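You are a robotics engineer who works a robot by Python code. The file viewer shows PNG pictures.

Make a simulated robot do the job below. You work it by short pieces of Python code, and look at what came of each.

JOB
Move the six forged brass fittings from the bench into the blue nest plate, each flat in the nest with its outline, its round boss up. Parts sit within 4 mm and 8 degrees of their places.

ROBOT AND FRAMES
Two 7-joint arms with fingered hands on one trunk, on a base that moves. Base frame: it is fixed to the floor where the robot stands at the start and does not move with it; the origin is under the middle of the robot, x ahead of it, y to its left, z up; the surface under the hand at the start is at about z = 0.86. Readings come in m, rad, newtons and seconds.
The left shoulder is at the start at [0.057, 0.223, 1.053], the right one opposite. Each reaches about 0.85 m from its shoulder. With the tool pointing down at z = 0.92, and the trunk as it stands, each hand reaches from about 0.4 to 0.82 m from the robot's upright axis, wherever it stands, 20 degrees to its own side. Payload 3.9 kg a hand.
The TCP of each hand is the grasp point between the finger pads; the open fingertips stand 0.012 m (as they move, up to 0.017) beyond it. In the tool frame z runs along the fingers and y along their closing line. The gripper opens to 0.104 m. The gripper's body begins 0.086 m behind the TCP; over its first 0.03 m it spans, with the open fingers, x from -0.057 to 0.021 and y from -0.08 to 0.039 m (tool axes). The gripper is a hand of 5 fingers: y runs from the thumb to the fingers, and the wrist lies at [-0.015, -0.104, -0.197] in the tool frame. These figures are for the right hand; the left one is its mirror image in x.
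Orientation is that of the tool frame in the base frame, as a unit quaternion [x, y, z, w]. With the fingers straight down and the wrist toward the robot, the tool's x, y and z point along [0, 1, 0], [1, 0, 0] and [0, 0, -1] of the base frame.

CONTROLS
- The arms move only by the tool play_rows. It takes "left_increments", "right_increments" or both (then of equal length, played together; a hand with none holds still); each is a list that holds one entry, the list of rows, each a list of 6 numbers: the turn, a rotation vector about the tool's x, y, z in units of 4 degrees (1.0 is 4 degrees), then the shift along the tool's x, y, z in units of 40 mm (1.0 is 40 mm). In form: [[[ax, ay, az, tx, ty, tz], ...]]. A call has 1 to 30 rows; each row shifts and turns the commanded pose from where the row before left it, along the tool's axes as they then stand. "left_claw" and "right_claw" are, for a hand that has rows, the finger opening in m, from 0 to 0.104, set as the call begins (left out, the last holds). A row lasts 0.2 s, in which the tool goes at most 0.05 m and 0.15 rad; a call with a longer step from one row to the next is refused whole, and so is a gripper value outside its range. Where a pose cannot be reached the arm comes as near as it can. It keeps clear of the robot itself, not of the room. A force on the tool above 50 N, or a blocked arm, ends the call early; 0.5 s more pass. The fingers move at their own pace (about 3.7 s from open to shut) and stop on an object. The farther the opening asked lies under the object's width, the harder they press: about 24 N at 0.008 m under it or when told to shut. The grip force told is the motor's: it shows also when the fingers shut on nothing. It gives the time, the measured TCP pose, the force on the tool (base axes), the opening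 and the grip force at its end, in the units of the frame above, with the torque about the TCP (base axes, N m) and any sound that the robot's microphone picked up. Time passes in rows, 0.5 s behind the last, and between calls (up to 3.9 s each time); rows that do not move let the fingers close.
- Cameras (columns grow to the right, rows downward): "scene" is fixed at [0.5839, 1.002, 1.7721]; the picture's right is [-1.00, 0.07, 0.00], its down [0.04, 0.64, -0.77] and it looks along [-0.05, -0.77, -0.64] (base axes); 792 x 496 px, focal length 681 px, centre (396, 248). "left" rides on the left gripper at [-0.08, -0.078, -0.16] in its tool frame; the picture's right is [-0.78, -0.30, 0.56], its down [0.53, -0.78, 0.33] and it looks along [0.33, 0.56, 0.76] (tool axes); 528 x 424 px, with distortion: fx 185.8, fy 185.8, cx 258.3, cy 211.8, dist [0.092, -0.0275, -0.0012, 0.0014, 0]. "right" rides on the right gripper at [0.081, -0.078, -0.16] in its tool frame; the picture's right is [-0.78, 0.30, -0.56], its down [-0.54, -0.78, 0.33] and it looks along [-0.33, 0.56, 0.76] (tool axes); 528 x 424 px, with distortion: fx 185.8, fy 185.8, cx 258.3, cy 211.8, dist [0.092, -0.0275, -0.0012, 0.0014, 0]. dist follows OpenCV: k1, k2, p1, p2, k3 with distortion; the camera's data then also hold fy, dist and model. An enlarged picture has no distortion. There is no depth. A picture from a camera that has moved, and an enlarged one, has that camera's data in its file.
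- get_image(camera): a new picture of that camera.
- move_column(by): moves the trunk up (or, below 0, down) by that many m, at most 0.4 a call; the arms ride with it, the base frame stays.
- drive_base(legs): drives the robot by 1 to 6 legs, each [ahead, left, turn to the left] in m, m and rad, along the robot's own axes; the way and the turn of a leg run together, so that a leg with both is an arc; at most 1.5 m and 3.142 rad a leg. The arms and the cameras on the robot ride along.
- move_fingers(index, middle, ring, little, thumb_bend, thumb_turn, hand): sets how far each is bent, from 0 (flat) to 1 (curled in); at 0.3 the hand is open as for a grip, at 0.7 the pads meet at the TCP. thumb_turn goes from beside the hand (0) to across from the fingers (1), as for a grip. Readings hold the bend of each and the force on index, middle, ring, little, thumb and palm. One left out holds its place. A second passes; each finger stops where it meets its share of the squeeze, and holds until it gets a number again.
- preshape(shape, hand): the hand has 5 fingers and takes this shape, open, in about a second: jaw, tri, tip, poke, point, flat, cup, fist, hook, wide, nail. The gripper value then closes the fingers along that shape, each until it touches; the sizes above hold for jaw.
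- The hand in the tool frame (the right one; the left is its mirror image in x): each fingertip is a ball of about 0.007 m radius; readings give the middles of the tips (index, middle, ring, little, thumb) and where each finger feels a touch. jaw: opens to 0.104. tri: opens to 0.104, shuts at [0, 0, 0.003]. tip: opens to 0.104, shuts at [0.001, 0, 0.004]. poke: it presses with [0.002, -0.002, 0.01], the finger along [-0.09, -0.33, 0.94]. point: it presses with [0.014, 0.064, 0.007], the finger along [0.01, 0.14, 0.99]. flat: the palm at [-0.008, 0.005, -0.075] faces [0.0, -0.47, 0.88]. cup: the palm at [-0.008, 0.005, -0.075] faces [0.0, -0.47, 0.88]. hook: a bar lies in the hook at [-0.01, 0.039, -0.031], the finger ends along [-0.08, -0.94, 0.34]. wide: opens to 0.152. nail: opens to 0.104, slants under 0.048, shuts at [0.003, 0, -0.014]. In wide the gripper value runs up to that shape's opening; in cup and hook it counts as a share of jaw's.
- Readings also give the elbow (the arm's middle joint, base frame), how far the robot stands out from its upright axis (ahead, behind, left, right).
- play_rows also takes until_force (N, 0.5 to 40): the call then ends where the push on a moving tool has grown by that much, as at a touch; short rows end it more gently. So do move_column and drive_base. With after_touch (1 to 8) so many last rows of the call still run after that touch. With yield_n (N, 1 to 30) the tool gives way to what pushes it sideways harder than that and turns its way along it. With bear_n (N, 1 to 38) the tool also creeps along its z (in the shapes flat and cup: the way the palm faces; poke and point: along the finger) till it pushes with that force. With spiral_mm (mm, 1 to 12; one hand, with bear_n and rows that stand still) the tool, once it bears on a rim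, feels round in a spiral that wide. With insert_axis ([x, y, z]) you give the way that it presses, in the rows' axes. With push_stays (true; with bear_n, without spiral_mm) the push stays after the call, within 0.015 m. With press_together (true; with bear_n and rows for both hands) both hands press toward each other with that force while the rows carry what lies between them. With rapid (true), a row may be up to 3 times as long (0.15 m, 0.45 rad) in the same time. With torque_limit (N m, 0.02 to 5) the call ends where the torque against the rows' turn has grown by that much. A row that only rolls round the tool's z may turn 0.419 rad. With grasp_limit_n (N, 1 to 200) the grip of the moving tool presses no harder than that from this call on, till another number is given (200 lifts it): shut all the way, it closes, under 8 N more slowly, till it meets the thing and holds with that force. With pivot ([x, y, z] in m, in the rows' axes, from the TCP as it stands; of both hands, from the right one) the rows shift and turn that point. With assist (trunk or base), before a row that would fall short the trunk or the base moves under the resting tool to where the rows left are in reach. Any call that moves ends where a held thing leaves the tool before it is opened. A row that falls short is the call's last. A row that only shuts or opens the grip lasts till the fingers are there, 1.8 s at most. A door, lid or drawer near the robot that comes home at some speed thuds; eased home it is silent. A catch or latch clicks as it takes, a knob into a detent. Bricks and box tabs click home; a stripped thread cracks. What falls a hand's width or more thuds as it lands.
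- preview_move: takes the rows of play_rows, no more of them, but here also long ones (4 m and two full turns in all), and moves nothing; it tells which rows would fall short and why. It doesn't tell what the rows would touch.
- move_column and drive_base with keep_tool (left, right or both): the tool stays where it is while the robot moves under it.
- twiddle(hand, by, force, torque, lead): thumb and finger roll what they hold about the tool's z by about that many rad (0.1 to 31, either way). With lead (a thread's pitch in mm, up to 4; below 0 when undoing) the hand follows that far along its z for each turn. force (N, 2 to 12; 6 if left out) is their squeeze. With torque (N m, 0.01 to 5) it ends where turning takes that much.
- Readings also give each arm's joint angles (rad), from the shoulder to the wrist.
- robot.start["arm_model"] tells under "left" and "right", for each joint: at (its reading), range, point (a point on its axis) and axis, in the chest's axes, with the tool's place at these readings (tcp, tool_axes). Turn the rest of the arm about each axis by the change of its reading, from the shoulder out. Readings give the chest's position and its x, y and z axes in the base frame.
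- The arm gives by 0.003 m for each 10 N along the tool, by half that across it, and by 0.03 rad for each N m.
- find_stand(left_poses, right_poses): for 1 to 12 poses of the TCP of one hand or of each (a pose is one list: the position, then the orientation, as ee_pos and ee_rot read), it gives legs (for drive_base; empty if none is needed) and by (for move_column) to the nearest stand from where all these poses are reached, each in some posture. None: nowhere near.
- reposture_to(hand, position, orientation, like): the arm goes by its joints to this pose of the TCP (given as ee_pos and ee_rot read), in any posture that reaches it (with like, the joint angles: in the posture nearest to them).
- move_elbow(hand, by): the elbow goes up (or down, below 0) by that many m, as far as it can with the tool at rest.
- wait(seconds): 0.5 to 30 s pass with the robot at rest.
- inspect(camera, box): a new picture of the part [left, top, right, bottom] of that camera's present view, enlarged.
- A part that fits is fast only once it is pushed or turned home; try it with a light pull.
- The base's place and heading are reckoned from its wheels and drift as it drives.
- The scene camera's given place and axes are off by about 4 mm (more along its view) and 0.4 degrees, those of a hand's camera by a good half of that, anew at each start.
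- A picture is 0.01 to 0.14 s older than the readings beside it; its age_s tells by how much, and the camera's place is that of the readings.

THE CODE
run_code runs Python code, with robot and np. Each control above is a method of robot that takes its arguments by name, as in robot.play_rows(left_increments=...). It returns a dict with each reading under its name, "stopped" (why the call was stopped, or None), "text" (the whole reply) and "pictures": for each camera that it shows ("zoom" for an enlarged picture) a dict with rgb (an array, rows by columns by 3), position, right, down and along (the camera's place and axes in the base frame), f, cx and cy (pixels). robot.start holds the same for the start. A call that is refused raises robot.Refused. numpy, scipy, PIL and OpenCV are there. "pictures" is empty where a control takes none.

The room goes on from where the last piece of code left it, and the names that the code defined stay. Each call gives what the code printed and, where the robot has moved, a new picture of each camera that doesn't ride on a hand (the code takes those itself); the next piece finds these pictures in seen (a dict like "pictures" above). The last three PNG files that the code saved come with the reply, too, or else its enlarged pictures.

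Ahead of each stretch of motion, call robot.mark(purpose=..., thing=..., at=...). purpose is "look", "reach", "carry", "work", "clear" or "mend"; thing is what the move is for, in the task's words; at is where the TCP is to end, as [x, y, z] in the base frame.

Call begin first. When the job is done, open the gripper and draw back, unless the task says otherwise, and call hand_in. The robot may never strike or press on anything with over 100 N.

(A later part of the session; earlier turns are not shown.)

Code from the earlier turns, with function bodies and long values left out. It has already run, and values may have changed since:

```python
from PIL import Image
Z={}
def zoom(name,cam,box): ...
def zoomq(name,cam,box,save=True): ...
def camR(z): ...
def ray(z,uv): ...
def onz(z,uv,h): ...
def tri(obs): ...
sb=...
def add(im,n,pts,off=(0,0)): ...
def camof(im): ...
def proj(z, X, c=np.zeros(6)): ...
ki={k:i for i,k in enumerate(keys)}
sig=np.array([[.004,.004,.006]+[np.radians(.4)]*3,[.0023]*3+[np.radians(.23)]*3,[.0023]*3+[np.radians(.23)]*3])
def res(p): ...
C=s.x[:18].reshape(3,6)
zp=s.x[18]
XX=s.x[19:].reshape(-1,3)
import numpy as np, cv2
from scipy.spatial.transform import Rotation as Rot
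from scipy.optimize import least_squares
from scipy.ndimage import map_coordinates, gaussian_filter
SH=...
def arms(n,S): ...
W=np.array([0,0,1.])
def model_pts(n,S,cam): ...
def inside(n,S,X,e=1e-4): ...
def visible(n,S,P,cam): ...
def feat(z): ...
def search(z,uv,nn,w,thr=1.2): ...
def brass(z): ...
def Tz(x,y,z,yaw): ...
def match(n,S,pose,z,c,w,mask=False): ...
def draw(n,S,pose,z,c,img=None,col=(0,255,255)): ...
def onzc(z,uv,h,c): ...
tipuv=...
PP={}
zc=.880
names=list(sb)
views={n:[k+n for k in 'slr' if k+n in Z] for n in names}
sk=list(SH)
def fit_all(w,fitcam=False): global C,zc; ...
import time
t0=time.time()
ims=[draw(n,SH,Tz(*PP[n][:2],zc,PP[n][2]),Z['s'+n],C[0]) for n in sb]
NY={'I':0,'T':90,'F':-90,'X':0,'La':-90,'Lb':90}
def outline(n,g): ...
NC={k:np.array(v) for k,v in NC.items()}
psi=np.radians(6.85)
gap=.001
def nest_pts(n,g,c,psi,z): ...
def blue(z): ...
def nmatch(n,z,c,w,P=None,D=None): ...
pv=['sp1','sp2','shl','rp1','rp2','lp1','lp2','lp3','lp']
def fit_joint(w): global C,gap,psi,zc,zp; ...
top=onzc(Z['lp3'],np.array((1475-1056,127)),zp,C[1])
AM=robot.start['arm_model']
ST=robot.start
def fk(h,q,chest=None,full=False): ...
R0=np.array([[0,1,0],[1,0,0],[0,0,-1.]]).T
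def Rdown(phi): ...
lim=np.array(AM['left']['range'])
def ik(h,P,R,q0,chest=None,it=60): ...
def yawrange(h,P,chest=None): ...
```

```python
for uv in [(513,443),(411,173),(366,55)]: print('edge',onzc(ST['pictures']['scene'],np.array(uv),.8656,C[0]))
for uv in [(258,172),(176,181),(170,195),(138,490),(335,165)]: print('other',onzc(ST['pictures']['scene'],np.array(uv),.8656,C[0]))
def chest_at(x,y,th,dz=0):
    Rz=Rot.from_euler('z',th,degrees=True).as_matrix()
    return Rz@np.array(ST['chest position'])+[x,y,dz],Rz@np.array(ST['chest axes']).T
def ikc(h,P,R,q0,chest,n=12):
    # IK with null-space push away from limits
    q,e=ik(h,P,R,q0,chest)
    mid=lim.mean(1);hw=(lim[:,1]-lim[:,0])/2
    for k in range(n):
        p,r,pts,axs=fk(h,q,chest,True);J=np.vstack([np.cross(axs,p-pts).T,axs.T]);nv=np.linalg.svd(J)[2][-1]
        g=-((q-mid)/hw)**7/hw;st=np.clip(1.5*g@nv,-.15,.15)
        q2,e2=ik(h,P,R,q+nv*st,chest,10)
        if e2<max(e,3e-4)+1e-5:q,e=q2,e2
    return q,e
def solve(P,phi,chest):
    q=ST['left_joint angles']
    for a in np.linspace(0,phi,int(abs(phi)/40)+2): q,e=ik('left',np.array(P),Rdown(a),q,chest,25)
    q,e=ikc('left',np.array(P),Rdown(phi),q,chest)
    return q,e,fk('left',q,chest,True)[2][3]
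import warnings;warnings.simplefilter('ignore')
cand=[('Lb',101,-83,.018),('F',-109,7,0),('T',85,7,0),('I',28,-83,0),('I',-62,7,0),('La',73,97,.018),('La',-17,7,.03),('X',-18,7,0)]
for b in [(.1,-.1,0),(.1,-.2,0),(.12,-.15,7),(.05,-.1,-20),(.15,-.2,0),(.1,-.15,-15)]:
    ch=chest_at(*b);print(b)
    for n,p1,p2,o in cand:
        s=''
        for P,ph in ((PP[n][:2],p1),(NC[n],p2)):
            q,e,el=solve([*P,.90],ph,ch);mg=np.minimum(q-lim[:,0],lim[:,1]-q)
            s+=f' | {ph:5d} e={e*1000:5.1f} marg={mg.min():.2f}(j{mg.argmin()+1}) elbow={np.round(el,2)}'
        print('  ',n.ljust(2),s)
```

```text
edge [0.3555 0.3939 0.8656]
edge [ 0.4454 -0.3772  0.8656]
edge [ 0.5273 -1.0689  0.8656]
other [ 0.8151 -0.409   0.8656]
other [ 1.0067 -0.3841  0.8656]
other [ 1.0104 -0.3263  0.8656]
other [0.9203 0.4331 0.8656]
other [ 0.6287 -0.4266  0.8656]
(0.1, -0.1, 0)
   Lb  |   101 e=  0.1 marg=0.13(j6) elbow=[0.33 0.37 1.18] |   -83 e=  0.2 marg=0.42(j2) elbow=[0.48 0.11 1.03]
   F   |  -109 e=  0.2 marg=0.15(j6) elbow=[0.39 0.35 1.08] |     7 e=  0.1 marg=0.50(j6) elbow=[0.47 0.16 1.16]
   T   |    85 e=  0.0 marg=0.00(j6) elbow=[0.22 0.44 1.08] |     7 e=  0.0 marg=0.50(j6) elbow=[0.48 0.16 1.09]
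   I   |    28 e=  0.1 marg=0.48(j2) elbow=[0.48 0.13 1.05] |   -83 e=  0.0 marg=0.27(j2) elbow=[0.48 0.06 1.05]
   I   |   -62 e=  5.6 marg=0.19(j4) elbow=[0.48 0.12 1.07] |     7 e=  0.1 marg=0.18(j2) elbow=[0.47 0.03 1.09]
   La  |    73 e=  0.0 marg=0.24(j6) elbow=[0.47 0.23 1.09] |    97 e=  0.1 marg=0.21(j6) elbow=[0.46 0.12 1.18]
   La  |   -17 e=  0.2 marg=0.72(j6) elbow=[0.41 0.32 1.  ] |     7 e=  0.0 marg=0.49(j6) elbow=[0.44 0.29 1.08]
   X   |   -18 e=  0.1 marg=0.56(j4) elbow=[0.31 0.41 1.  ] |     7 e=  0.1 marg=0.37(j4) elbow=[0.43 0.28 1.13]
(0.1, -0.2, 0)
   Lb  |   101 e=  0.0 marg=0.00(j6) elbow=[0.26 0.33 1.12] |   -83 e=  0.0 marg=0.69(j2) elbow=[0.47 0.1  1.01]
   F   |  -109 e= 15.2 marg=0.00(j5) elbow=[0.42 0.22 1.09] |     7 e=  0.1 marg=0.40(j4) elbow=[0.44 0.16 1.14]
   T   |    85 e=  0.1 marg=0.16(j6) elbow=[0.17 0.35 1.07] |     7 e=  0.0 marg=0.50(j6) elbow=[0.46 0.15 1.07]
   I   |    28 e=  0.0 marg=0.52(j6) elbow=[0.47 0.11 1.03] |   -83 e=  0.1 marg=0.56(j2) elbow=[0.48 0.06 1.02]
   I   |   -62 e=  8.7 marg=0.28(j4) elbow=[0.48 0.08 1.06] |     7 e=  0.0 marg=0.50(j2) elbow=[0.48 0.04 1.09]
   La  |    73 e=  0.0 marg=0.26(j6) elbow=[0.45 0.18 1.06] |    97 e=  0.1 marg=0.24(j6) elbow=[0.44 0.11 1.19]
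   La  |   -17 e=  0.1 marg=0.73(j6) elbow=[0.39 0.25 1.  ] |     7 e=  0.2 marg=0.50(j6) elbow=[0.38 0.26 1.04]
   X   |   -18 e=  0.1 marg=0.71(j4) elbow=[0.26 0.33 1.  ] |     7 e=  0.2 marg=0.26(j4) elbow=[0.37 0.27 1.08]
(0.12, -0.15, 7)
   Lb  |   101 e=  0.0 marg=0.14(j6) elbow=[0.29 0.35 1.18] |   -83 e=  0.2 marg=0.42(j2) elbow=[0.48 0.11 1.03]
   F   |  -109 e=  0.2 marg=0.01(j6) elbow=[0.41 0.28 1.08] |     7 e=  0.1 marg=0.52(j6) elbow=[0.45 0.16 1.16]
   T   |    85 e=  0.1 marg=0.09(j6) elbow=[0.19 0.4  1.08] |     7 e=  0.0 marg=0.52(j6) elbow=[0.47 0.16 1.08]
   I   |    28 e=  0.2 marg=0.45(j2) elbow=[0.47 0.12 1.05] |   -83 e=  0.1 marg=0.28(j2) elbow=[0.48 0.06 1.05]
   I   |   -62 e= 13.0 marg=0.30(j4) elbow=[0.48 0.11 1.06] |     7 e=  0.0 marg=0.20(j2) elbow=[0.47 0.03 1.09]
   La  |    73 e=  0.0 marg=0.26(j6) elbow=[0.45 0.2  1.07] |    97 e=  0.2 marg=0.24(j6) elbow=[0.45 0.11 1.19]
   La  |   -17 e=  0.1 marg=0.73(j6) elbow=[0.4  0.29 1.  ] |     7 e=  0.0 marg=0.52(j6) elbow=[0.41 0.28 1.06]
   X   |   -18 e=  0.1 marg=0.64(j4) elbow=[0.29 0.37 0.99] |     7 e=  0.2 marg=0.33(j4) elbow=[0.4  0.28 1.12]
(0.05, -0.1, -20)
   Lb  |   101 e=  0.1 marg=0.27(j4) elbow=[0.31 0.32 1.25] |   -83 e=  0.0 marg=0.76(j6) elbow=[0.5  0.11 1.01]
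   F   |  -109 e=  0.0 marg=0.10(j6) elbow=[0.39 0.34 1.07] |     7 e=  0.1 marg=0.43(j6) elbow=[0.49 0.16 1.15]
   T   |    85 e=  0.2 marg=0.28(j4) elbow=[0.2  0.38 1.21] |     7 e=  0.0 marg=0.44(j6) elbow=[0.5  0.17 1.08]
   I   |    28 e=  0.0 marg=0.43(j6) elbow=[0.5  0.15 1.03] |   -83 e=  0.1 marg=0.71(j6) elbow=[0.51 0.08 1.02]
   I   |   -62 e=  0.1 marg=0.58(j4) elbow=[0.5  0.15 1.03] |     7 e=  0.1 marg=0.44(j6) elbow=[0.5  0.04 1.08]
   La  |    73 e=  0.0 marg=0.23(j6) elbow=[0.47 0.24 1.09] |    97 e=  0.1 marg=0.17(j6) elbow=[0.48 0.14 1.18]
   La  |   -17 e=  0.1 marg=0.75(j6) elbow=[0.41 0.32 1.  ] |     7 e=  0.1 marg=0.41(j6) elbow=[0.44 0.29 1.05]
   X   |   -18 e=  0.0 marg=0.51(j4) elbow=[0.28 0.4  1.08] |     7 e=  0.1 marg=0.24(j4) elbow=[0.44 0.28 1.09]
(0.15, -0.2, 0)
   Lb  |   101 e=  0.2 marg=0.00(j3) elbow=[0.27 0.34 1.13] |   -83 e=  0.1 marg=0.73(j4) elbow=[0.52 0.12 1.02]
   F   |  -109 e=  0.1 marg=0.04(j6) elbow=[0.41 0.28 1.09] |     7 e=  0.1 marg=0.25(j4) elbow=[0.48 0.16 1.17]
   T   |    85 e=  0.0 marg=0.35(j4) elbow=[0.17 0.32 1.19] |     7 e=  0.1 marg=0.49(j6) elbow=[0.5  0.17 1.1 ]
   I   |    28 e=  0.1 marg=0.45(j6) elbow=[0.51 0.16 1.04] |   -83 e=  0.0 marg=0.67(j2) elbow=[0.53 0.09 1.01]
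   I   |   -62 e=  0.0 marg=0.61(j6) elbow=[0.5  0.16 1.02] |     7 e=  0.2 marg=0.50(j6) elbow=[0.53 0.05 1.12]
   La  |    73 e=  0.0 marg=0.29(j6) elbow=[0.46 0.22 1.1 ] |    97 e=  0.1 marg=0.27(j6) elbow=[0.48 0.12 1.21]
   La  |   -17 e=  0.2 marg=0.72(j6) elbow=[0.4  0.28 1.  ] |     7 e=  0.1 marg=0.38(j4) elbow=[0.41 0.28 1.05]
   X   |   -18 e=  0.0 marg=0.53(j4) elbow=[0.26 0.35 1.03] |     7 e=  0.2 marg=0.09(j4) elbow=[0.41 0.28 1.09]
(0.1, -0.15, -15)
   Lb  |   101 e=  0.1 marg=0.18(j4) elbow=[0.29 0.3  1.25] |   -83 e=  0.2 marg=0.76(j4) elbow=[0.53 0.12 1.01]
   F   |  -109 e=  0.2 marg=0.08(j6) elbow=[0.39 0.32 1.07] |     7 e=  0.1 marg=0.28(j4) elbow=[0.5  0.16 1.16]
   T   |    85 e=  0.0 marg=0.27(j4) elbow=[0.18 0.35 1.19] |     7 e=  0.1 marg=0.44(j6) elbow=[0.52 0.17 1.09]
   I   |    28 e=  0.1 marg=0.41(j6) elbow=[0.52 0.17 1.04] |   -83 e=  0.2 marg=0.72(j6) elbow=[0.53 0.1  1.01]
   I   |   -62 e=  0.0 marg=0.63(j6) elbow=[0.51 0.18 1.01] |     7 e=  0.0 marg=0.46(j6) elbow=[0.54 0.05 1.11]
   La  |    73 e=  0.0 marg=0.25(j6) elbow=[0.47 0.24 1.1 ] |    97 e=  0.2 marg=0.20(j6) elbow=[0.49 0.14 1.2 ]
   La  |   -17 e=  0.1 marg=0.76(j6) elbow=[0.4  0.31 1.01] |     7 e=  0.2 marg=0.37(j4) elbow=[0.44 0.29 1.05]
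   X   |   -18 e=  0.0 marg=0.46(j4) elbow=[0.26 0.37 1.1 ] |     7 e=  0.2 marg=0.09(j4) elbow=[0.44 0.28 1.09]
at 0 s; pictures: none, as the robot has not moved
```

```python
def pose7(P,phi): return [float(v) for v in list(P)+list(Rot.from_matrix(Rdown(phi)).as_quat())]
sel=[cand[i] for i in (0,1,2,3,5,7)]
ps=[]
for n,p1,p2,o in sel: ps+=[pose7([*PP[n][:2],.89],p1),pose7([*NC[n],.90],p2)]
r=robot.find_stand(left_poses=ps);print(r['text'])
for b in [(.04,-.09,-25),(.03,-.05,-27),(.05,-.07,-22)]:
    ch=chest_at(*b);print(b)
    for n,p1,p2,o in cand:
        s=''
        for P,ph in ((PP[n][:2],p1),(NC[n],p2)):
            q,e,el=solve([*P,.94],ph,ch);mg=np.minimum(q-lim[:,0],lim[:,1]-q)
            s+=f' | {ph:5d} e={e*1000:5.1f} marg={mg.min():.2f}(j{mg.argmin()+1}) elbow={np.round(el,2)}'
        print('  ',n.ljust(2),s)
z=zoomq('rbase','right',[0,200,330,424]);Image.fromarray(z['rgb']).resize((1056,850)).save('rbase.png')
```

```text
legs: [[0.15, -0.075, 0.0], [0.0, 0.0, -0.262]]
by: -0.1
(0.04, -0.09, -25)
   Lb  |   101 e=  0.0 marg=0.27(j2) elbow=[0.29 0.32 1.27] |   -83 e=  0.0 marg=0.70(j6) elbow=[0.51 0.11 1.03]
   F   |  -109 e=  0.1 marg=0.03(j6) elbow=[0.4  0.34 1.08] |     7 e=  0.1 marg=0.40(j6) elbow=[0.48 0.16 1.17]
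   T   |    85 e=  0.2 marg=0.30(j2) elbow=[0.19 0.37 1.22] |     7 e=  0.0 marg=0.42(j6) elbow=[0.5  0.17 1.11]
   I   |    28 e=  0.0 marg=0.39(j6) elbow=[0.51 0.15 1.06] |   -83 e=  0.1 marg=0.65(j6) elbow=[0.51 0.08 1.04]
   I   |   -62 e=  0.2 marg=0.57(j6) elbow=[0.51 0.15 1.05] |     7 e=  0.0 marg=0.42(j6) elbow=[0.51 0.04 1.11]
   La  |    73 e=  0.1 marg=0.21(j6) elbow=[0.47 0.24 1.12] |    97 e=  0.1 marg=0.11(j6) elbow=[0.47 0.14 1.2 ]
   La  |   -17 e=  0.1 marg=0.68(j6) elbow=[0.42 0.32 1.02] |     7 e=  0.1 marg=0.36(j6) elbow=[0.45 0.29 1.07]
   X   |   -18 e=  0.0 marg=0.52(j4) elbow=[0.28 0.4  1.1 ] |     7 e=  0.1 marg=0.25(j4) elbow=[0.44 0.28 1.12]
(0.03, -0.05, -27)
   Lb  |   101 e=  0.0 marg=0.25(j2) elbow=[0.31 0.33 1.27] |   -83 e=  0.2 marg=0.71(j6) elbow=[0.51 0.1  1.03]
   F   |  -109 e=  0.0 marg=0.06(j6) elbow=[0.39 0.37 1.07] |     7 e=  0.1 marg=0.41(j6) elbow=[0.48 0.16 1.18]
   T   |    85 e=  0.1 marg=0.25(j4) elbow=[0.21 0.4  1.23] |     7 e=  0.0 marg=0.41(j6) elbow=[0.5  0.17 1.11]
   I   |    28 e=  0.1 marg=0.38(j6) elbow=[0.51 0.15 1.06] |   -83 e=  0.2 marg=0.65(j6) elbow=[0.51 0.07 1.04]
   I   |   -62 e=  0.2 marg=0.54(j4) elbow=[0.51 0.16 1.05] |     7 e=  0.1 marg=0.41(j6) elbow=[0.5  0.04 1.1 ]
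   La  |    73 e=  0.1 marg=0.21(j6) elbow=[0.48 0.25 1.13] |    97 e=  0.1 marg=0.10(j6) elbow=[0.47 0.14 1.2 ]
   La  |   -17 e=  0.1 marg=0.67(j6) elbow=[0.43 0.34 1.02] |     7 e=  0.0 marg=0.36(j6) elbow=[0.46 0.29 1.08]
   X   |   -18 e=  0.0 marg=0.49(j4) elbow=[0.31 0.42 1.09] |     7 e=  0.1 marg=0.32(j4) elbow=[0.46 0.28 1.13]
(0.05, -0.07, -22)
   Lb  |   101 e=  0.0 marg=0.25(j2) elbow=[0.3  0.33 1.27] |   -83 e=  0.1 marg=0.72(j6) elbow=[0.51 0.11 1.03]
   F   |  -109 e=  0.2 marg=0.08(j6) elbow=[0.39 0.37 1.08] |     7 e=  0.1 marg=0.43(j6) elbow=[0.48 0.16 1.18]
   T   |    85 e=  0.1 marg=0.25(j4) elbow=[0.2  0.39 1.23] |     7 e=  0.0 marg=0.43(j6) elbow=[0.5  0.17 1.12]
   I   |    28 e=  0.0 marg=0.39(j6) elbow=[0.51 0.16 1.06] |   -83 e=  0.0 marg=0.66(j6) elbow=[0.51 0.08 1.04]
   I   |   -62 e=  0.1 marg=0.59(j6) elbow=[0.51 0.17 1.05] |     7 e=  0.0 marg=0.42(j6) elbow=[0.5  0.04 1.11]
   La  |    73 e=  0.1 marg=0.23(j6) elbow=[0.48 0.25 1.13] |    97 e=  0.2 marg=0.13(j6) elbow=[0.47 0.14 1.21]
   La  |   -17 e=  0.0 marg=0.66(j6) elbow=[0.43 0.34 1.02] |     7 e=  0.0 marg=0.38(j6) elbow=[0.46 0.3  1.09]
   X   |   -18 e=  0.0 marg=0.48(j4) elbow=[0.31 0.42 1.07] |     7 e=  0.1 marg=0.29(j4) elbow=[0.46 0.28 1.14]
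at 0 s; pictures: scene, rbase.png
```

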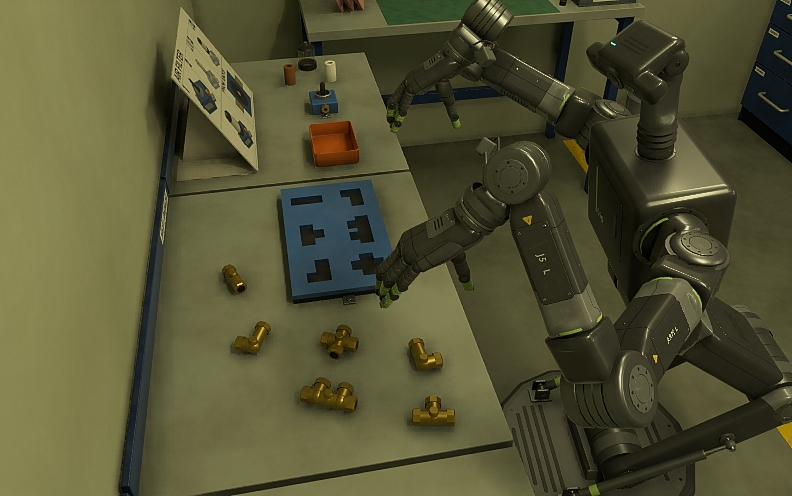

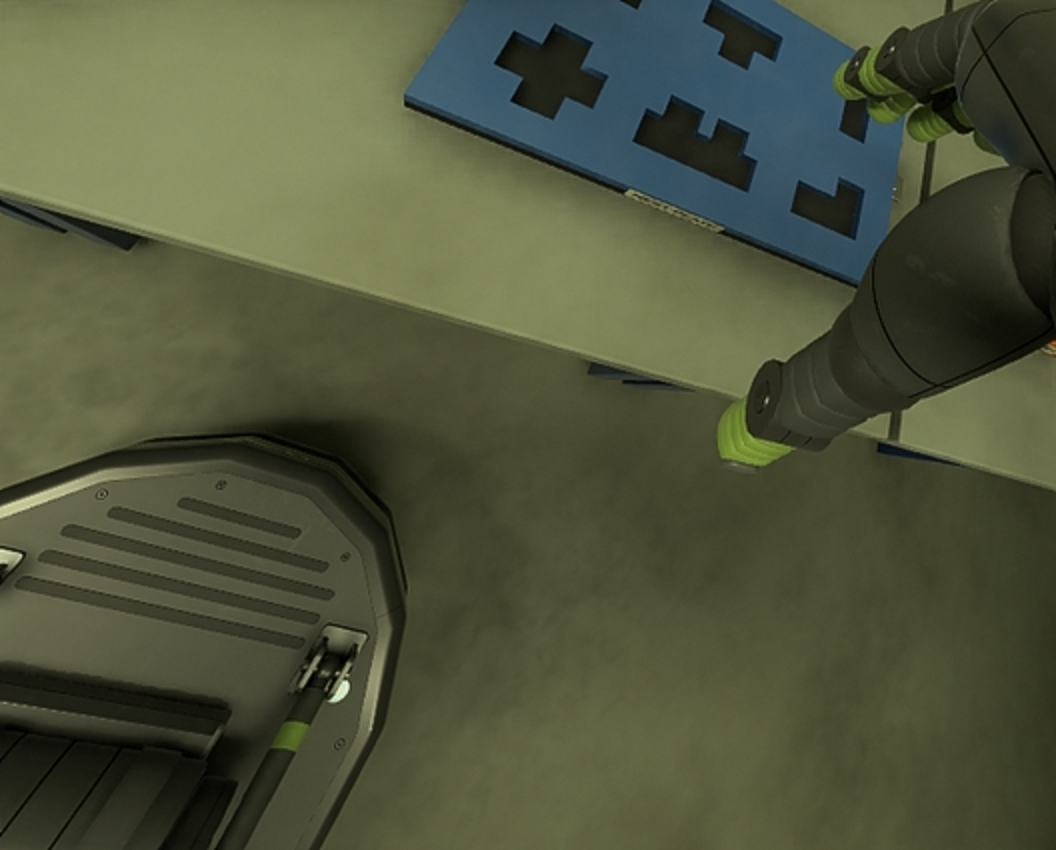

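```python
robot.mark(purpose='reach',thing='cross fitting (stand from which the left hand reaches all fittings and nests)',at=[0.62,0.02,1.119])
r=robot.drive_base(legs=[[0.063,-0.059,-0.40]]);print(r['text'])
r=robot.preshape(shape='tri',hand='left');print(r['text'])
LAST=r
for c in ['left','right']:
    z=robot.get_image(camera=c)['pictures'][c]; Z[c+'1']=z
    Image.fromarray(z['rgb']).resize((1056,848),Image.LANCZOS).save(c+'0.png')
```

```text
time_s: 2.0
left_ee_pos: [0.6222, 0.018, 1.1176]
left_ee_rot: [0.836, 0.549, -0.002, -0.001]
left_contact_force: [-0.3, 0.7, 0.4]
left_torque: [0.02, 0.0, -0.02]
left_gripper_width: 0.1038
left_finger_force: 0.0
left_shape: jaw
left_bend: [0.3, 0.3, 0.3, 0.3, 0.3, 0.97]
left_finger forces: [0.1, 0.0, 0.1, 0.1, 0.0, 0.0]
left_fingertips: [[-0.0057, 0.0574, 0.0024], [0.0107, 0.059, 0.0037], [0.0282, 0.0604, -0.0002], [0.0436, 0.0569, -0.0191], [0.0, -0.0586, 0.0027]]
left_joint angles: [1.78, 0.89, -0.677, 1.756, 1.255, -2.011, 0.628]
left_elbow: [0.484, 0.2524, 1.0778]
right_ee_pos: [0.4094, -0.3663, 1.1291]
right_ee_rot: [0.836, 0.549, -0.001, -0.001]
right_contact_force: [0.1, -0.8, 0.3]
right_torque: [0.01, -0.02, 0.01]
right_gripper_width: 0.1036
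right_finger_force: 0.2
right_shape: jaw
right_bend: [0.3, 0.3, 0.3, 0.3, 0.3, 0.97]
right_finger forces: [0.1, 0.0, 0.0, 0.0, 0.0, 0.0]
right_fingertips: [[0.0063, 0.0578, 0.0032], [-0.0116, 0.0582, 0.0043], [-0.0281, 0.0586, 0.0], [-0.0428, 0.0571, -0.0193], [-0.0001, -0.0577, 0.0027]]
right_joint angles: [2.065, 0.59, -1.007, 1.883, -1.719, 2.009, -1.957]
right_elbow: [0.1873, -0.5539, 1.1542]
trunk travel left (down, up): [-0.177, 0.214]
robot x, y, heading: [0.0507, -0.0681, -0.409]
stands out: [0.568, 0.423, 0.55, 0.466]
chest position: [0.0658, -0.0768, 1.0598]
chest axes: [[0.9051, -0.3915, -0.1657], [0.3969, 0.9179, -0.0004], [0.1523, -0.0654, 0.9862]]
time_s: 3.0
left_ee_pos: [0.6226, 0.0186, 1.1196]
left_ee_rot: [0.836, 0.549, -0.001, -0.001]
left_contact_force: [-0.6, 0.6, 0.6]
left_torque: [0.02, 0.01, 0.02]
left_gripper_width: 0.1017
left_finger_force: 0.0
left_shape: tri
left_bend: [0.31, 0.3, 0.93, 0.92, 0.3, 0.97]
left_finger forces: [0.1, 0.1, 0.0, 0.0, 0.0, 0.1]
left_fingertips: [[-0.009, 0.0585, 0.0036], [0.0098, 0.0588, 0.0039], [0.0241, -0.0067, -0.0538], [0.0368, -0.0086, -0.0551], [0.0, -0.0586, 0.0027]]
left_joint angles: [1.78, 0.89, -0.677, 1.756, 1.255, -2.012, 0.628]
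left_elbow: [0.484, 0.2524, 1.0778]
right_ee_pos: [0.4084, -0.3656, 1.1289]
right_ee_rot: [0.836, 0.549, -0.001, 0.0]
right_contact_force: [-0.2, 0.4, -0.5]
right_torque: [-0.01, 0.01, 0.01]
right_gripper_width: 0.1036
right_finger_force: 0.0
right_shape: jaw
right_bend: [0.3, 0.3, 0.3, 0.3, 0.3, 0.97]
right_finger forces: [0.1, 0.0, 0.1, 0.0, 0.0, 0.0]
right_fingertips: [[0.0063, 0.0578, 0.0032], [-0.0116, 0.0582, 0.0043], [-0.0281, 0.0586, 0.0], [-0.0428, 0.0571, -0.0193], [-0.0001, -0.0577, 0.0027]]
right_joint angles: [2.065, 0.59, -1.005, 1.883, -1.719, 2.011, -1.957]
right_elbow: [0.1873, -0.5539, 1.1542]
trunk travel left (down, up): [-0.177, 0.214]
robot x, y, heading: [0.0508, -0.0681, -0.409]
stands out: [0.568, 0.423, 0.551, 0.466]
chest position: [0.0657, -0.0764, 1.0598]
chest axes: [[0.9052, -0.3915, -0.1653], [0.3968, 0.9179, -0.0007], [0.152, -0.0649, 0.9862]]
at 3 s; pictures: scene, left0.png, right0.png
```

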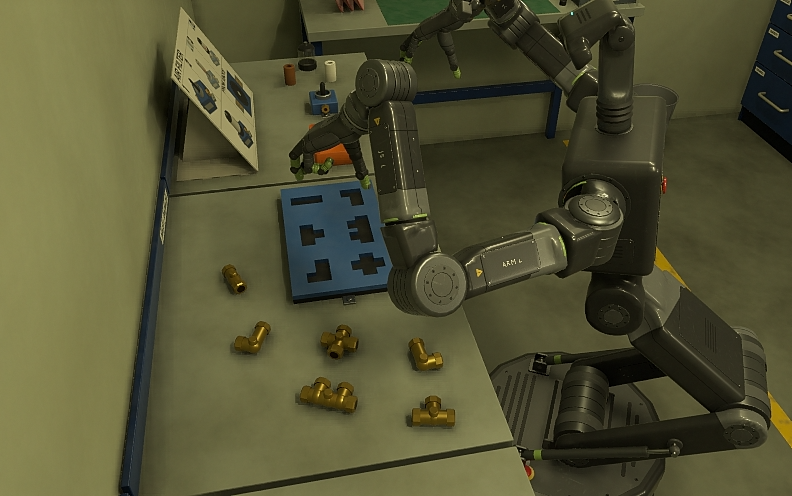

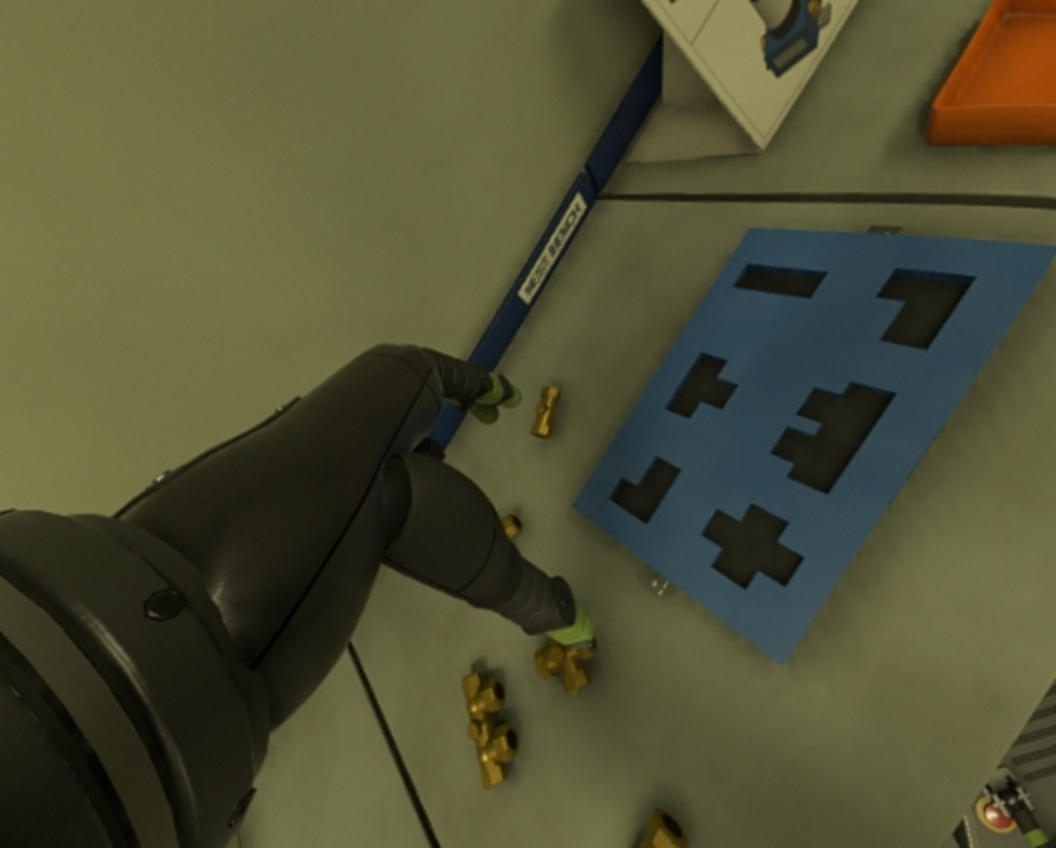

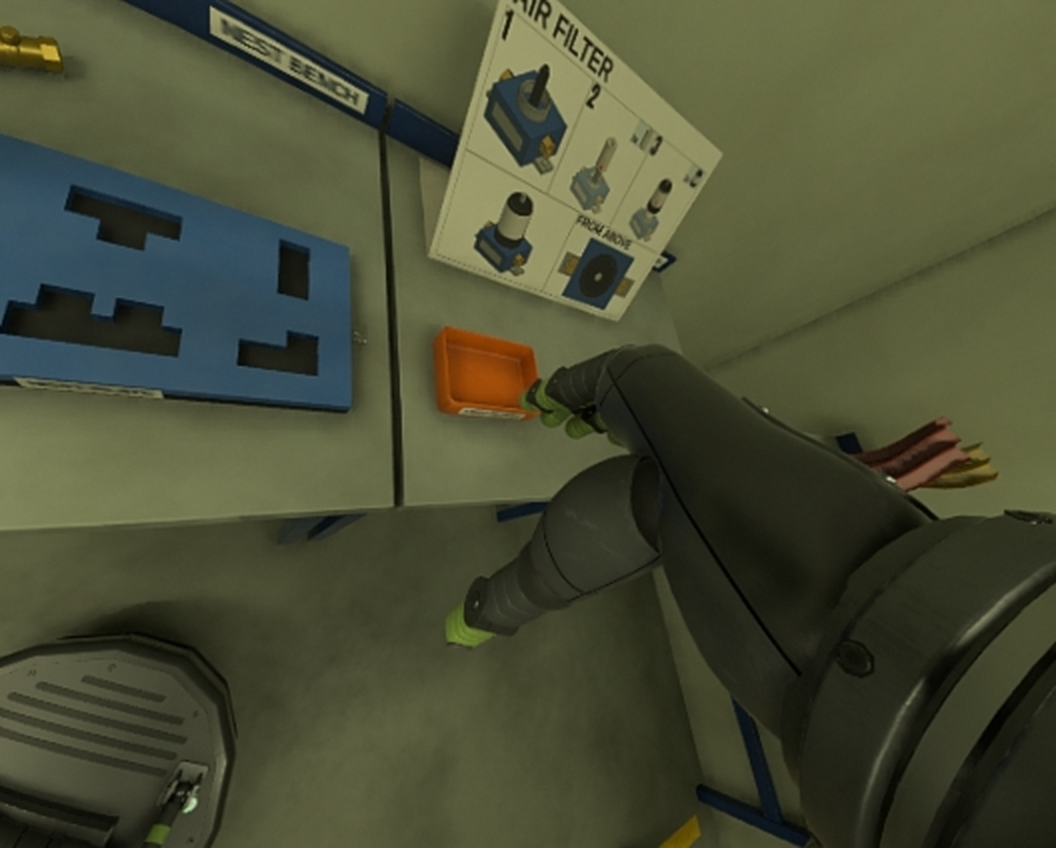

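```python
def H(p,R):
    T=np.eye(4);T[:3,:3]=R;T[:3,3]=p;return T
inv=np.linalg.inv
def Hcam(z): return H(z['position'],camR(z).T)
def Hc(c): return H(c[:3],Rot.from_rotvec(c[3:]).as_matrix().T)   # true cam in reported cam
def cH(T): return np.r_[T[:3,3],Rot.from_matrix(T[:3,:3].T).as_rotvec()]
O0=np.array([.62,0,.89])
def Hbw(b):
    R=Rot.from_rotvec(b[3:]).as_matrix();return H(O0+b[:3]-R@O0,R)
CM=C[1].copy();BW=np.zeros(6);CAL=[]
def cpred(z): return cH(inv(Hcam(z))@inv(Hbw(BW))@Hcam(z)@Hc(CM))
def projd(z,X,c):
    Xc=Rot.from_rotvec(c[3:]).apply((np.atleast_2d(X)-z['position'])@camR(z).T-c[:3])
    if (Xc[:,2]<.03).any() or (np.hypot(Xc[:,0],Xc[:,1])/Xc[:,2]>1.9).any(): return None
    K=np.array([[z['f'],0,z['cx']],[0,z['f'],z['cy']],[0,0,1]])
    return cv2.projectPoints(Xc,np.zeros(3),np.zeros(3),K,np.array(z.get('dist',np.zeros(5)),float))[0][:,0]
def zoom_on(cam,z,X,c,m=10):
    uv=projd(z,X,c)
    if uv is None: return None
    h,w=z['rgb'].shape[:2];ce=uv.mean(0)
    if not(5<ce[0]<w-5 and 5<ce[1]<h-5): return None
    lo=np.clip(uv.min(0)-m,0,[w,h]);hi=np.clip(uv.max(0)+m,0,[w,h])
    return robot.inspect(camera=cam,box=[int(lo[0]),int(lo[1]),int(hi[0]),int(hi[1])])['pictures']['zoom']
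def part_box(n,pose):
    o=outline(n,0);P=np.vstack([np.c_[o,np.full(len(o),s)] for s in(-.013,.015)]);return P@pose[1].T+pose[0]
KNOWN={n:Tz(*PP[n][:2],zc,PP[n][2]) for n in names}   # parts at rest with known pose
EMPTY=set(names)
def tile(ims,k=3):
    ims=list(ims)
    while len(ims)%k and len(ims)>k: ims.append(np.zeros_like(ims[0]))
    return np.vstack([np.hstack(ims[i:i+k]) for i in range(0,len(ims),k)])
def locate(cam='left',nests=None,parts=None,ws=(14,8,4,2),c0=None,save='loc.png'):
    z=robot.get_image(camera=cam)['pictures'][cam];c=cpred(z) if c0 is None else c0.copy()
    V=[]
    for n in (EMPTY if nests is None else nests):
        zz=zoom_on(cam,z,nest_pts(n,gap,NC[n],psi,zp)[0],c)
        if zz is not None:V.append(('n',n,zz))
    for n in (KNOWN if parts is None else parts):
        zz=zoom_on(cam,z,part_box(n,KNOWN[n]),c)
        if zz is not None and brass(zz).mean()>.02:V.append(('p',n,zz))
    cp=c.copy()
    for w in ws:
        M=[]
        for k,n,zz in V:
            if k=='n': idx,q,nn=nmatch(n,zz,c,w);P=nest_pts(n,gap,NC[n],psi,zp)[0][idx]
            else: idx,q,nn,cm=match(n,SH,KNOWN[n],zz,c,w,True);P=model_pts(n,SH,cm)[0][idx]@KNOWN[n][1].T+KNOWN[n][0]
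            if len(idx)>5:M.append((zz,P,q,nn,k+n))
        f=lambda c:np.concatenate([((proj(zz,P,c)-q)*nn).sum(1) for zz,P,q,nn,_ in M]+[(c-cp)/.01*.3])
        s=least_squares(f,c,loss='cauchy',f_scale=max(.4,w/4),x_scale=1e-3);c=s.x
    print('locate',[(k,len(P),round(float(np.median(np.abs(((proj(zz,P,c)-q)*nn).sum(1)))),2)) for zz,P,q,nn,k in M])
    if save:
        ims=[]
        for zz,P,q,nn,_ in M:
            im=np.ascontiguousarray(zz['rgb'].copy())
            for u in proj(zz,P,c): cv2.circle(im,(int((u[0]-.5)*16),int((u[1]-.5)*16)),16,(255,0,255),-1,cv2.LINE_AA,4)
            ims.append(im)
        Image.fromarray(tile(ims)).save(save)
    return z,c
z,c=locate(parts=['I','F'],ws=(25,14,8,4,2,2))
print(c*1000,cpred(z)*1000)
CAL.append((Hcam(z),Hcam(z)@Hc(c)))
def calib():
    global CM,BW
    def f(p):
        r=[]
        for Tr,Tw in CAL:
            E=inv(Hbw(p[6:])@Tw)@Tr@Hc(p[:6])
            tc=np.array([.005,.035,.19,1])
            r+=list((E@tc-tc)[:3]/.0004)+list(Rot.from_matrix(E[:3,:3]).as_rotvec()/.002)
        return np.r_[r,(p[:6]-C[1])/np.r_[[.002]*3,[.003]*3],p[6:]/np.array([.005,.005,.003,.003,.003,.01])]
    s=least_squares(f,np.r_[CM,BW],x_scale=1e-3);CM,BW=s.x[:6],s.x[6:]
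    print('CM',np.round(CM*1000,1),'BW',np.round(BW*1000,1),'last res',np.round(s.fun[-18:-12]*[.4,.4,.4,2,2,2],1),'rms',np.sqrt(np.mean(s.fun[:-12]**2)).round(2))
calib()
```

```text
locate [('nLb', 52, 0.17), ('nF', 74, 0.05), ('nT', 55, 0.14), ('nI', 46, 0.16), ('nX', 56, 0.14), ('nLa', 52, 0.12), ('pI', 167, 0.27), ('pF', 340, 0.2)]
[-1.6482  2.6706 -1.663   9.9282  4.6999  7.1247] [-2.2113  1.6677  0.6779  3.9765  2.4347  0.5058]
CM [-2.3  1.9  0.2  4.9  2.3  0.9] BW [ 2.3 -1.  -0.7 -0.1 -0.3 -8. ] last res [ 0.  -0.   0.   0.3 -0.1  0.2] rms 0.08
at 3 s; pictures: loc.png
```

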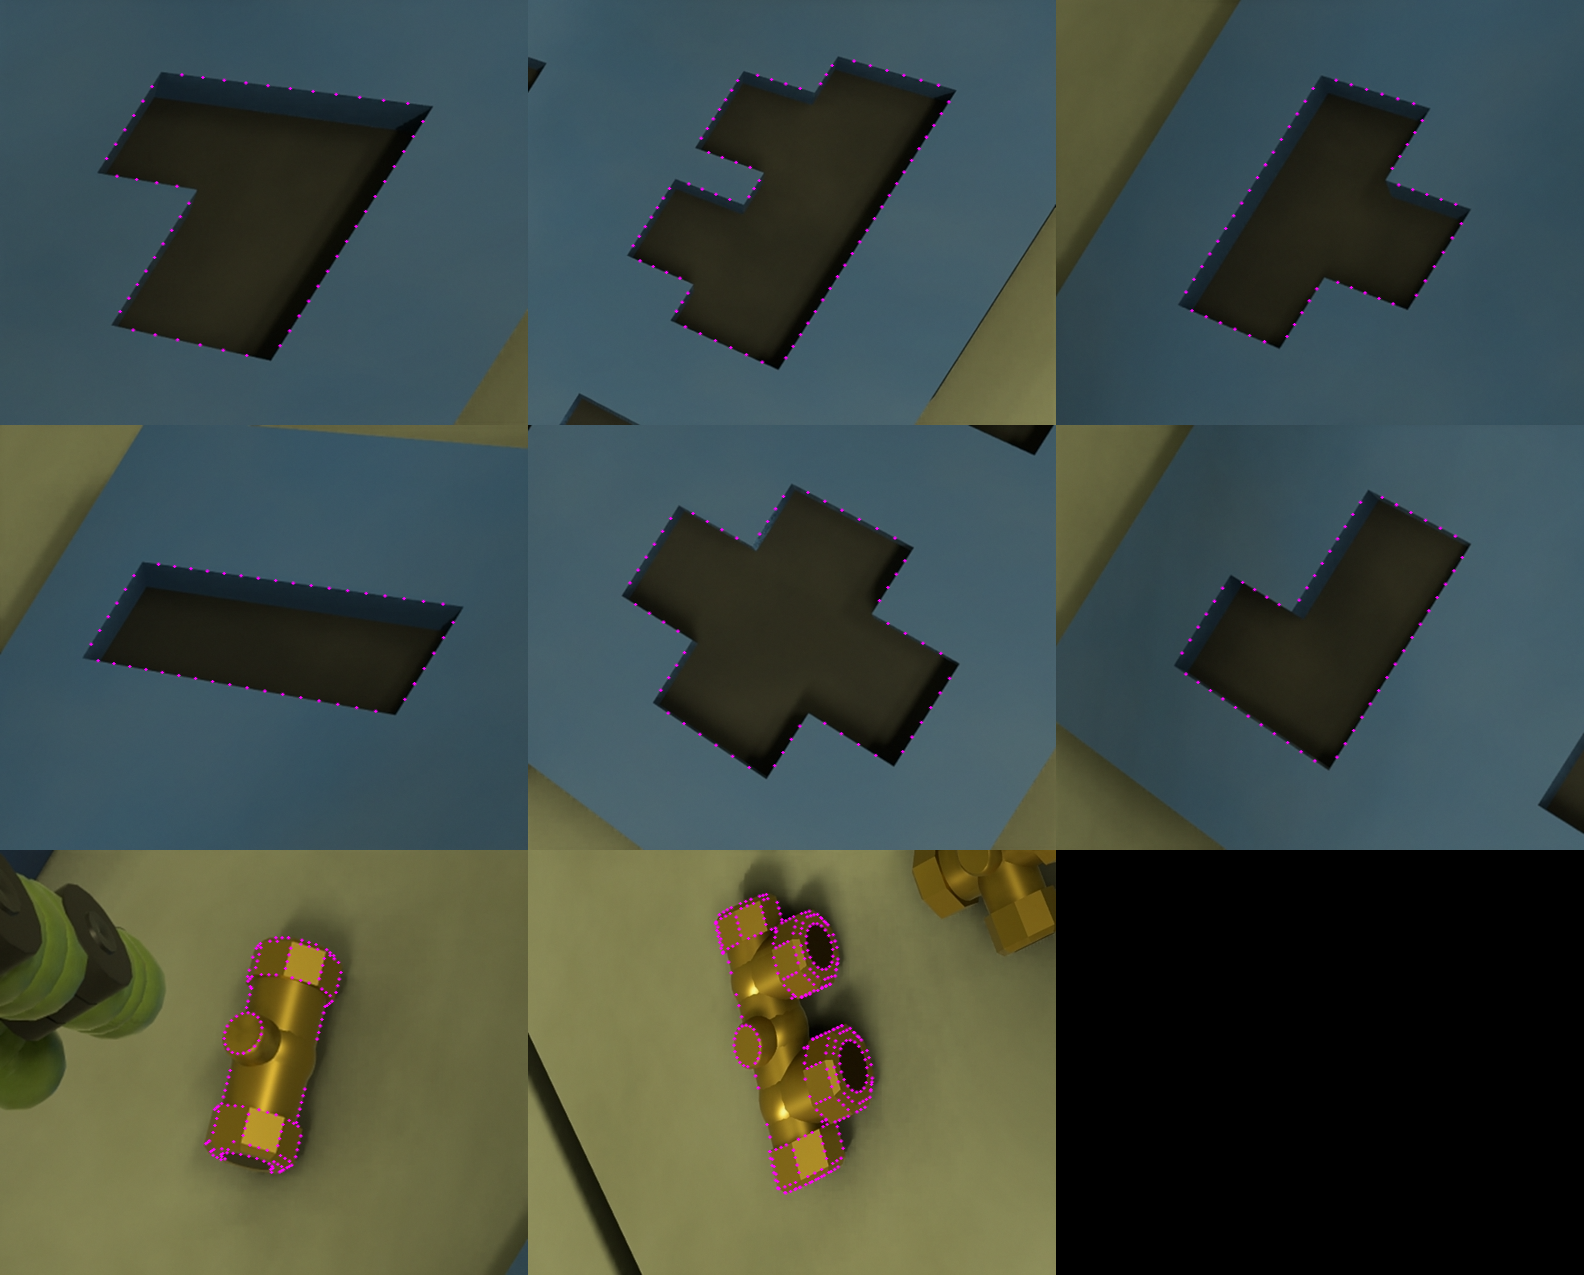

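```python
def Hm(r=None):
    r=LAST if r is None else r
    return H(r['left_ee_pos'],Rot.from_quat(r['left_ee_rot']).as_matrix())
CMD=Hm()
def yaw_of(T): return np.degrees(np.arctan2(T[1,1],T[0,1]))
def rows_of(Ts,T0):
    rows=[]
    for T in Ts:
        D=inv(T0)@T;rows.append([float(v) for v in np.r_[np.degrees(Rot.from_matrix(D[:3,:3]).as_rotvec())/4,D[:3,3]/.04]]);T0=T
    return rows
def path(T0,T1,up0=0,up1=0,dyaw=None,v=.04,w=.135,nmin=2,r0=0,r1=1):
    # Bezier that leaves/arrives vertically; yaw turns about the upright, eased
    p0,p1=T0[:3,3],T1[:3,3];cp=[p0]+([p0+up0*W]*2 if up0 else [])+([p1+up1*W]*2 if up1 else [])+[p1]
    u=np.linspace(0,1,400);from scipy.special import comb
    k=len(cp)-1;P=sum(comb(k,i)*(u**i*(1-u)**(k-i))[:,None]*cp[i] for i in range(k+1))
    s=np.r_[0,np.cumsum(np.linalg.norm(np.diff(P,axis=0),axis=1))];sn=s/s[-1] if s[-1]>1e-6 else u
    d=(yaw_of(T1)-yaw_of(T0)+180)%360-180
    if dyaw is not None: d+=360*round((dyaw-d)/360)
    Rz=lambda a:Rot.from_euler('z',a,degrees=True).as_matrix()
    rest=Rot.from_matrix((Rz(d)@T0[:3,:3]).T@T1[:3,:3]).as_rotvec()
    a=np.clip((sn-r0)/(r1-r0),0,1);ang=np.hypot(np.radians(d),np.linalg.norm(rest))
    cost=np.r_[0,np.cumsum(np.maximum(np.diff(s)/v,np.diff(a)*ang/w)+1e-9)]
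    N=nmin
    while True:
        wt=np.minimum(1,np.minimum(np.arange(N)+1,N-np.arange(N))/2.5)
        if wt.sum()>=cost[-1]:break
        N+=1
    cs=np.cumsum(wt)/wt.sum()*cost[-1];out=[]
    for cc in cs:
        p=np.array([np.interp(cc,cost,P[:,i]) for i in range(3)]);aa=np.interp(cc,cost,a)
        out.append(H(p,Rz(d*aa)@T0[:3,:3]@Rot.from_rotvec(rest*aa).as_matrix()))
    return out
def show(r):
    T=Hm(r);E=T[:3,3]-CMD[:3,3]
    print('t',r['time_s'],'stopped',r['stopped'],'pos',T[:3,3],'yaw',round(yaw_of(T),2),'err mm',np.round(E*1000,1),'rot err deg',np.round(np.degrees(Rot.from_matrix(T[:3,:3]@CMD[:3,:3].T).as_rotvec()),2))
    print('  F',r['left_contact_force'],'Tq',r['left_torque'],'w',r['left_gripper_width'],'grip',r['left_finger_force'],r['left_finger forces'])
    tp=np.array(r['left_fingertips']);print('  tips',tp[0],tp[1],tp[4]);print('  q',r['left_joint angles'],'elbow',r['left_elbow'],'chest',r['chest position'])
    known=('time_s','left_','right_','trunk','robot x','stands','chest')
    ex=[l for l in r['text'].splitlines() if not l.startswith(known) or 'touch' in l]
    if ex:print('  ',ex)
def play(Ts,claw=None,**kw):
    global CMD,LAST
    if claw is not None: kw['left_claw']=float(claw)
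    for i in range(0,len(Ts),30):
        r=robot.play_rows(left_increments=[rows_of(Ts[i:i+30],CMD)],**kw);LAST=r;CMD=Ts[i:i+30][-1].copy()
        show(r)
        if r['stopped']: CMD=Hm(r);break
    return r
def preview(Ts):
    print(len(Ts),robot.preview_move(left_increments=[rows_of(Ts[-30:] if len(Ts)<=30 else Ts[::-1][::int(np.ceil(len(Ts)/30))][::-1],CMD)])['text'])
# grasps in the part frame: TCP xy, direction of thumb->fingers
GR={'X':((0,0),180)}
def Hgrasp(n,dz):
    (x,y),a=GR[n];return H([x,y,dz],Rdown(a))
T=Hbw(BW)@H(*KNOWN['X'])@Hgrasp('X',.047);print(T,yaw_of(T))
Ts=path(CMD,T,up1=.05);preview(Ts)
```

```text
[[ 0.3207  0.9472  0.0003  0.6257]
 [ 0.9472 -0.3207 -0.0001  0.1726]
 [ 0.      0.0003 -1.      0.9248]
 [ 0.      0.      0.      1.    ]] -18.70504441147546
9 every row is in reach
left fingertips at the last pose, as now bent (base frame): [[0.676, 0.145, 0.922], [0.683, 0.162, 0.921], [0.625, 0.198, 0.978], [0.627, 0.21, 0.981], [0.568, 0.191, 0.923]]
at 3 s; pictures: scene
```

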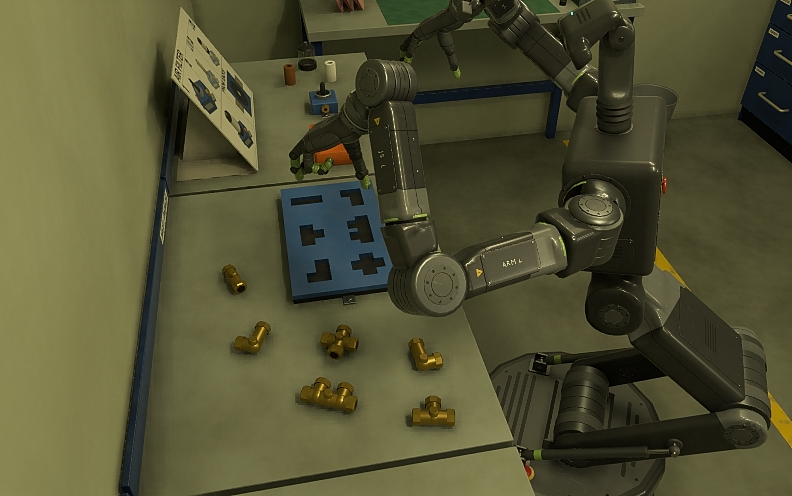

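```python
def mark(p,t,T): robot.mark(purpose=p,thing=t,at=[round(float(v),4) for v in T[:3,3]])
mark('reach','cross fitting',Hbw(BW)@H(*KNOWN['X'])@Hgrasp('X',.012))
r=play(Ts,claw=.082)
z,c=locate();CAL.append((Hcam(z),Hcam(z)@Hc(c)));print((c-cpred(z))*1000);calib()
Image.fromarray(z['rgb']).resize((1056,848),Image.LANCZOS).save('left0.png')
print(inv(Hm())@Hcam(z))
```

```text
t 6.0 stopped None pos [0.6234 0.174  0.9247] yaw -18.71 err mm [-2.3  1.4 -0.1] rot err deg [-0.1   0.36 -0.01]
  F [-0.6, 0.0, -0.6] Tq [0.0, 0.02, -0.02] w 0.0843 grip 0.0 [0.0, 0.0, 0.0, 0.0, 0.0, 0.1]
  tips [-0.0083  0.0482  0.0043] [0.0096 0.0484 0.0039] [-0.0001 -0.0494  0.004 ]
  q [1.358, 1.681, -0.988, 2.044, 1.405, -1.164, 0.504] elbow [0.3077, 0.418, 1.0698] chest [0.0647, -0.0757, 1.0608]
   ["left joints allow a turn about the tool's z of: [2.094, -1.047]"]
locate [('nT', 49, 0.18), ('nX', 39, 0.24), ('nLa', 52, 0.25), ('pI', 166, 0.21), ('pLa', 106, 0.43), ('pX', 290, 0.17), ('pF', 203, 0.24)]
[-1.7511 -0.4586  0.9072 -0.4113 -0.9925 -2.5058]
CM [-2.3  1.1  0.4  6.7  1.2  3.3] BW [ 1.7 -2.1 -0.9 -1.8  1.5 -3.7] last res [ 0.4  0.1 -0.2  0.4 -0.8 -0.8] rms 0.56
[[-0.7742  0.5367  0.3356 -0.0806]
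 [-0.2953 -0.7751  0.5586 -0.0771]
 [ 0.5599  0.3334  0.7585 -0.1589]
 [ 0.      0.      0.      1.    ]]
at 6 s; pictures: scene, loc.png, left0.png
```

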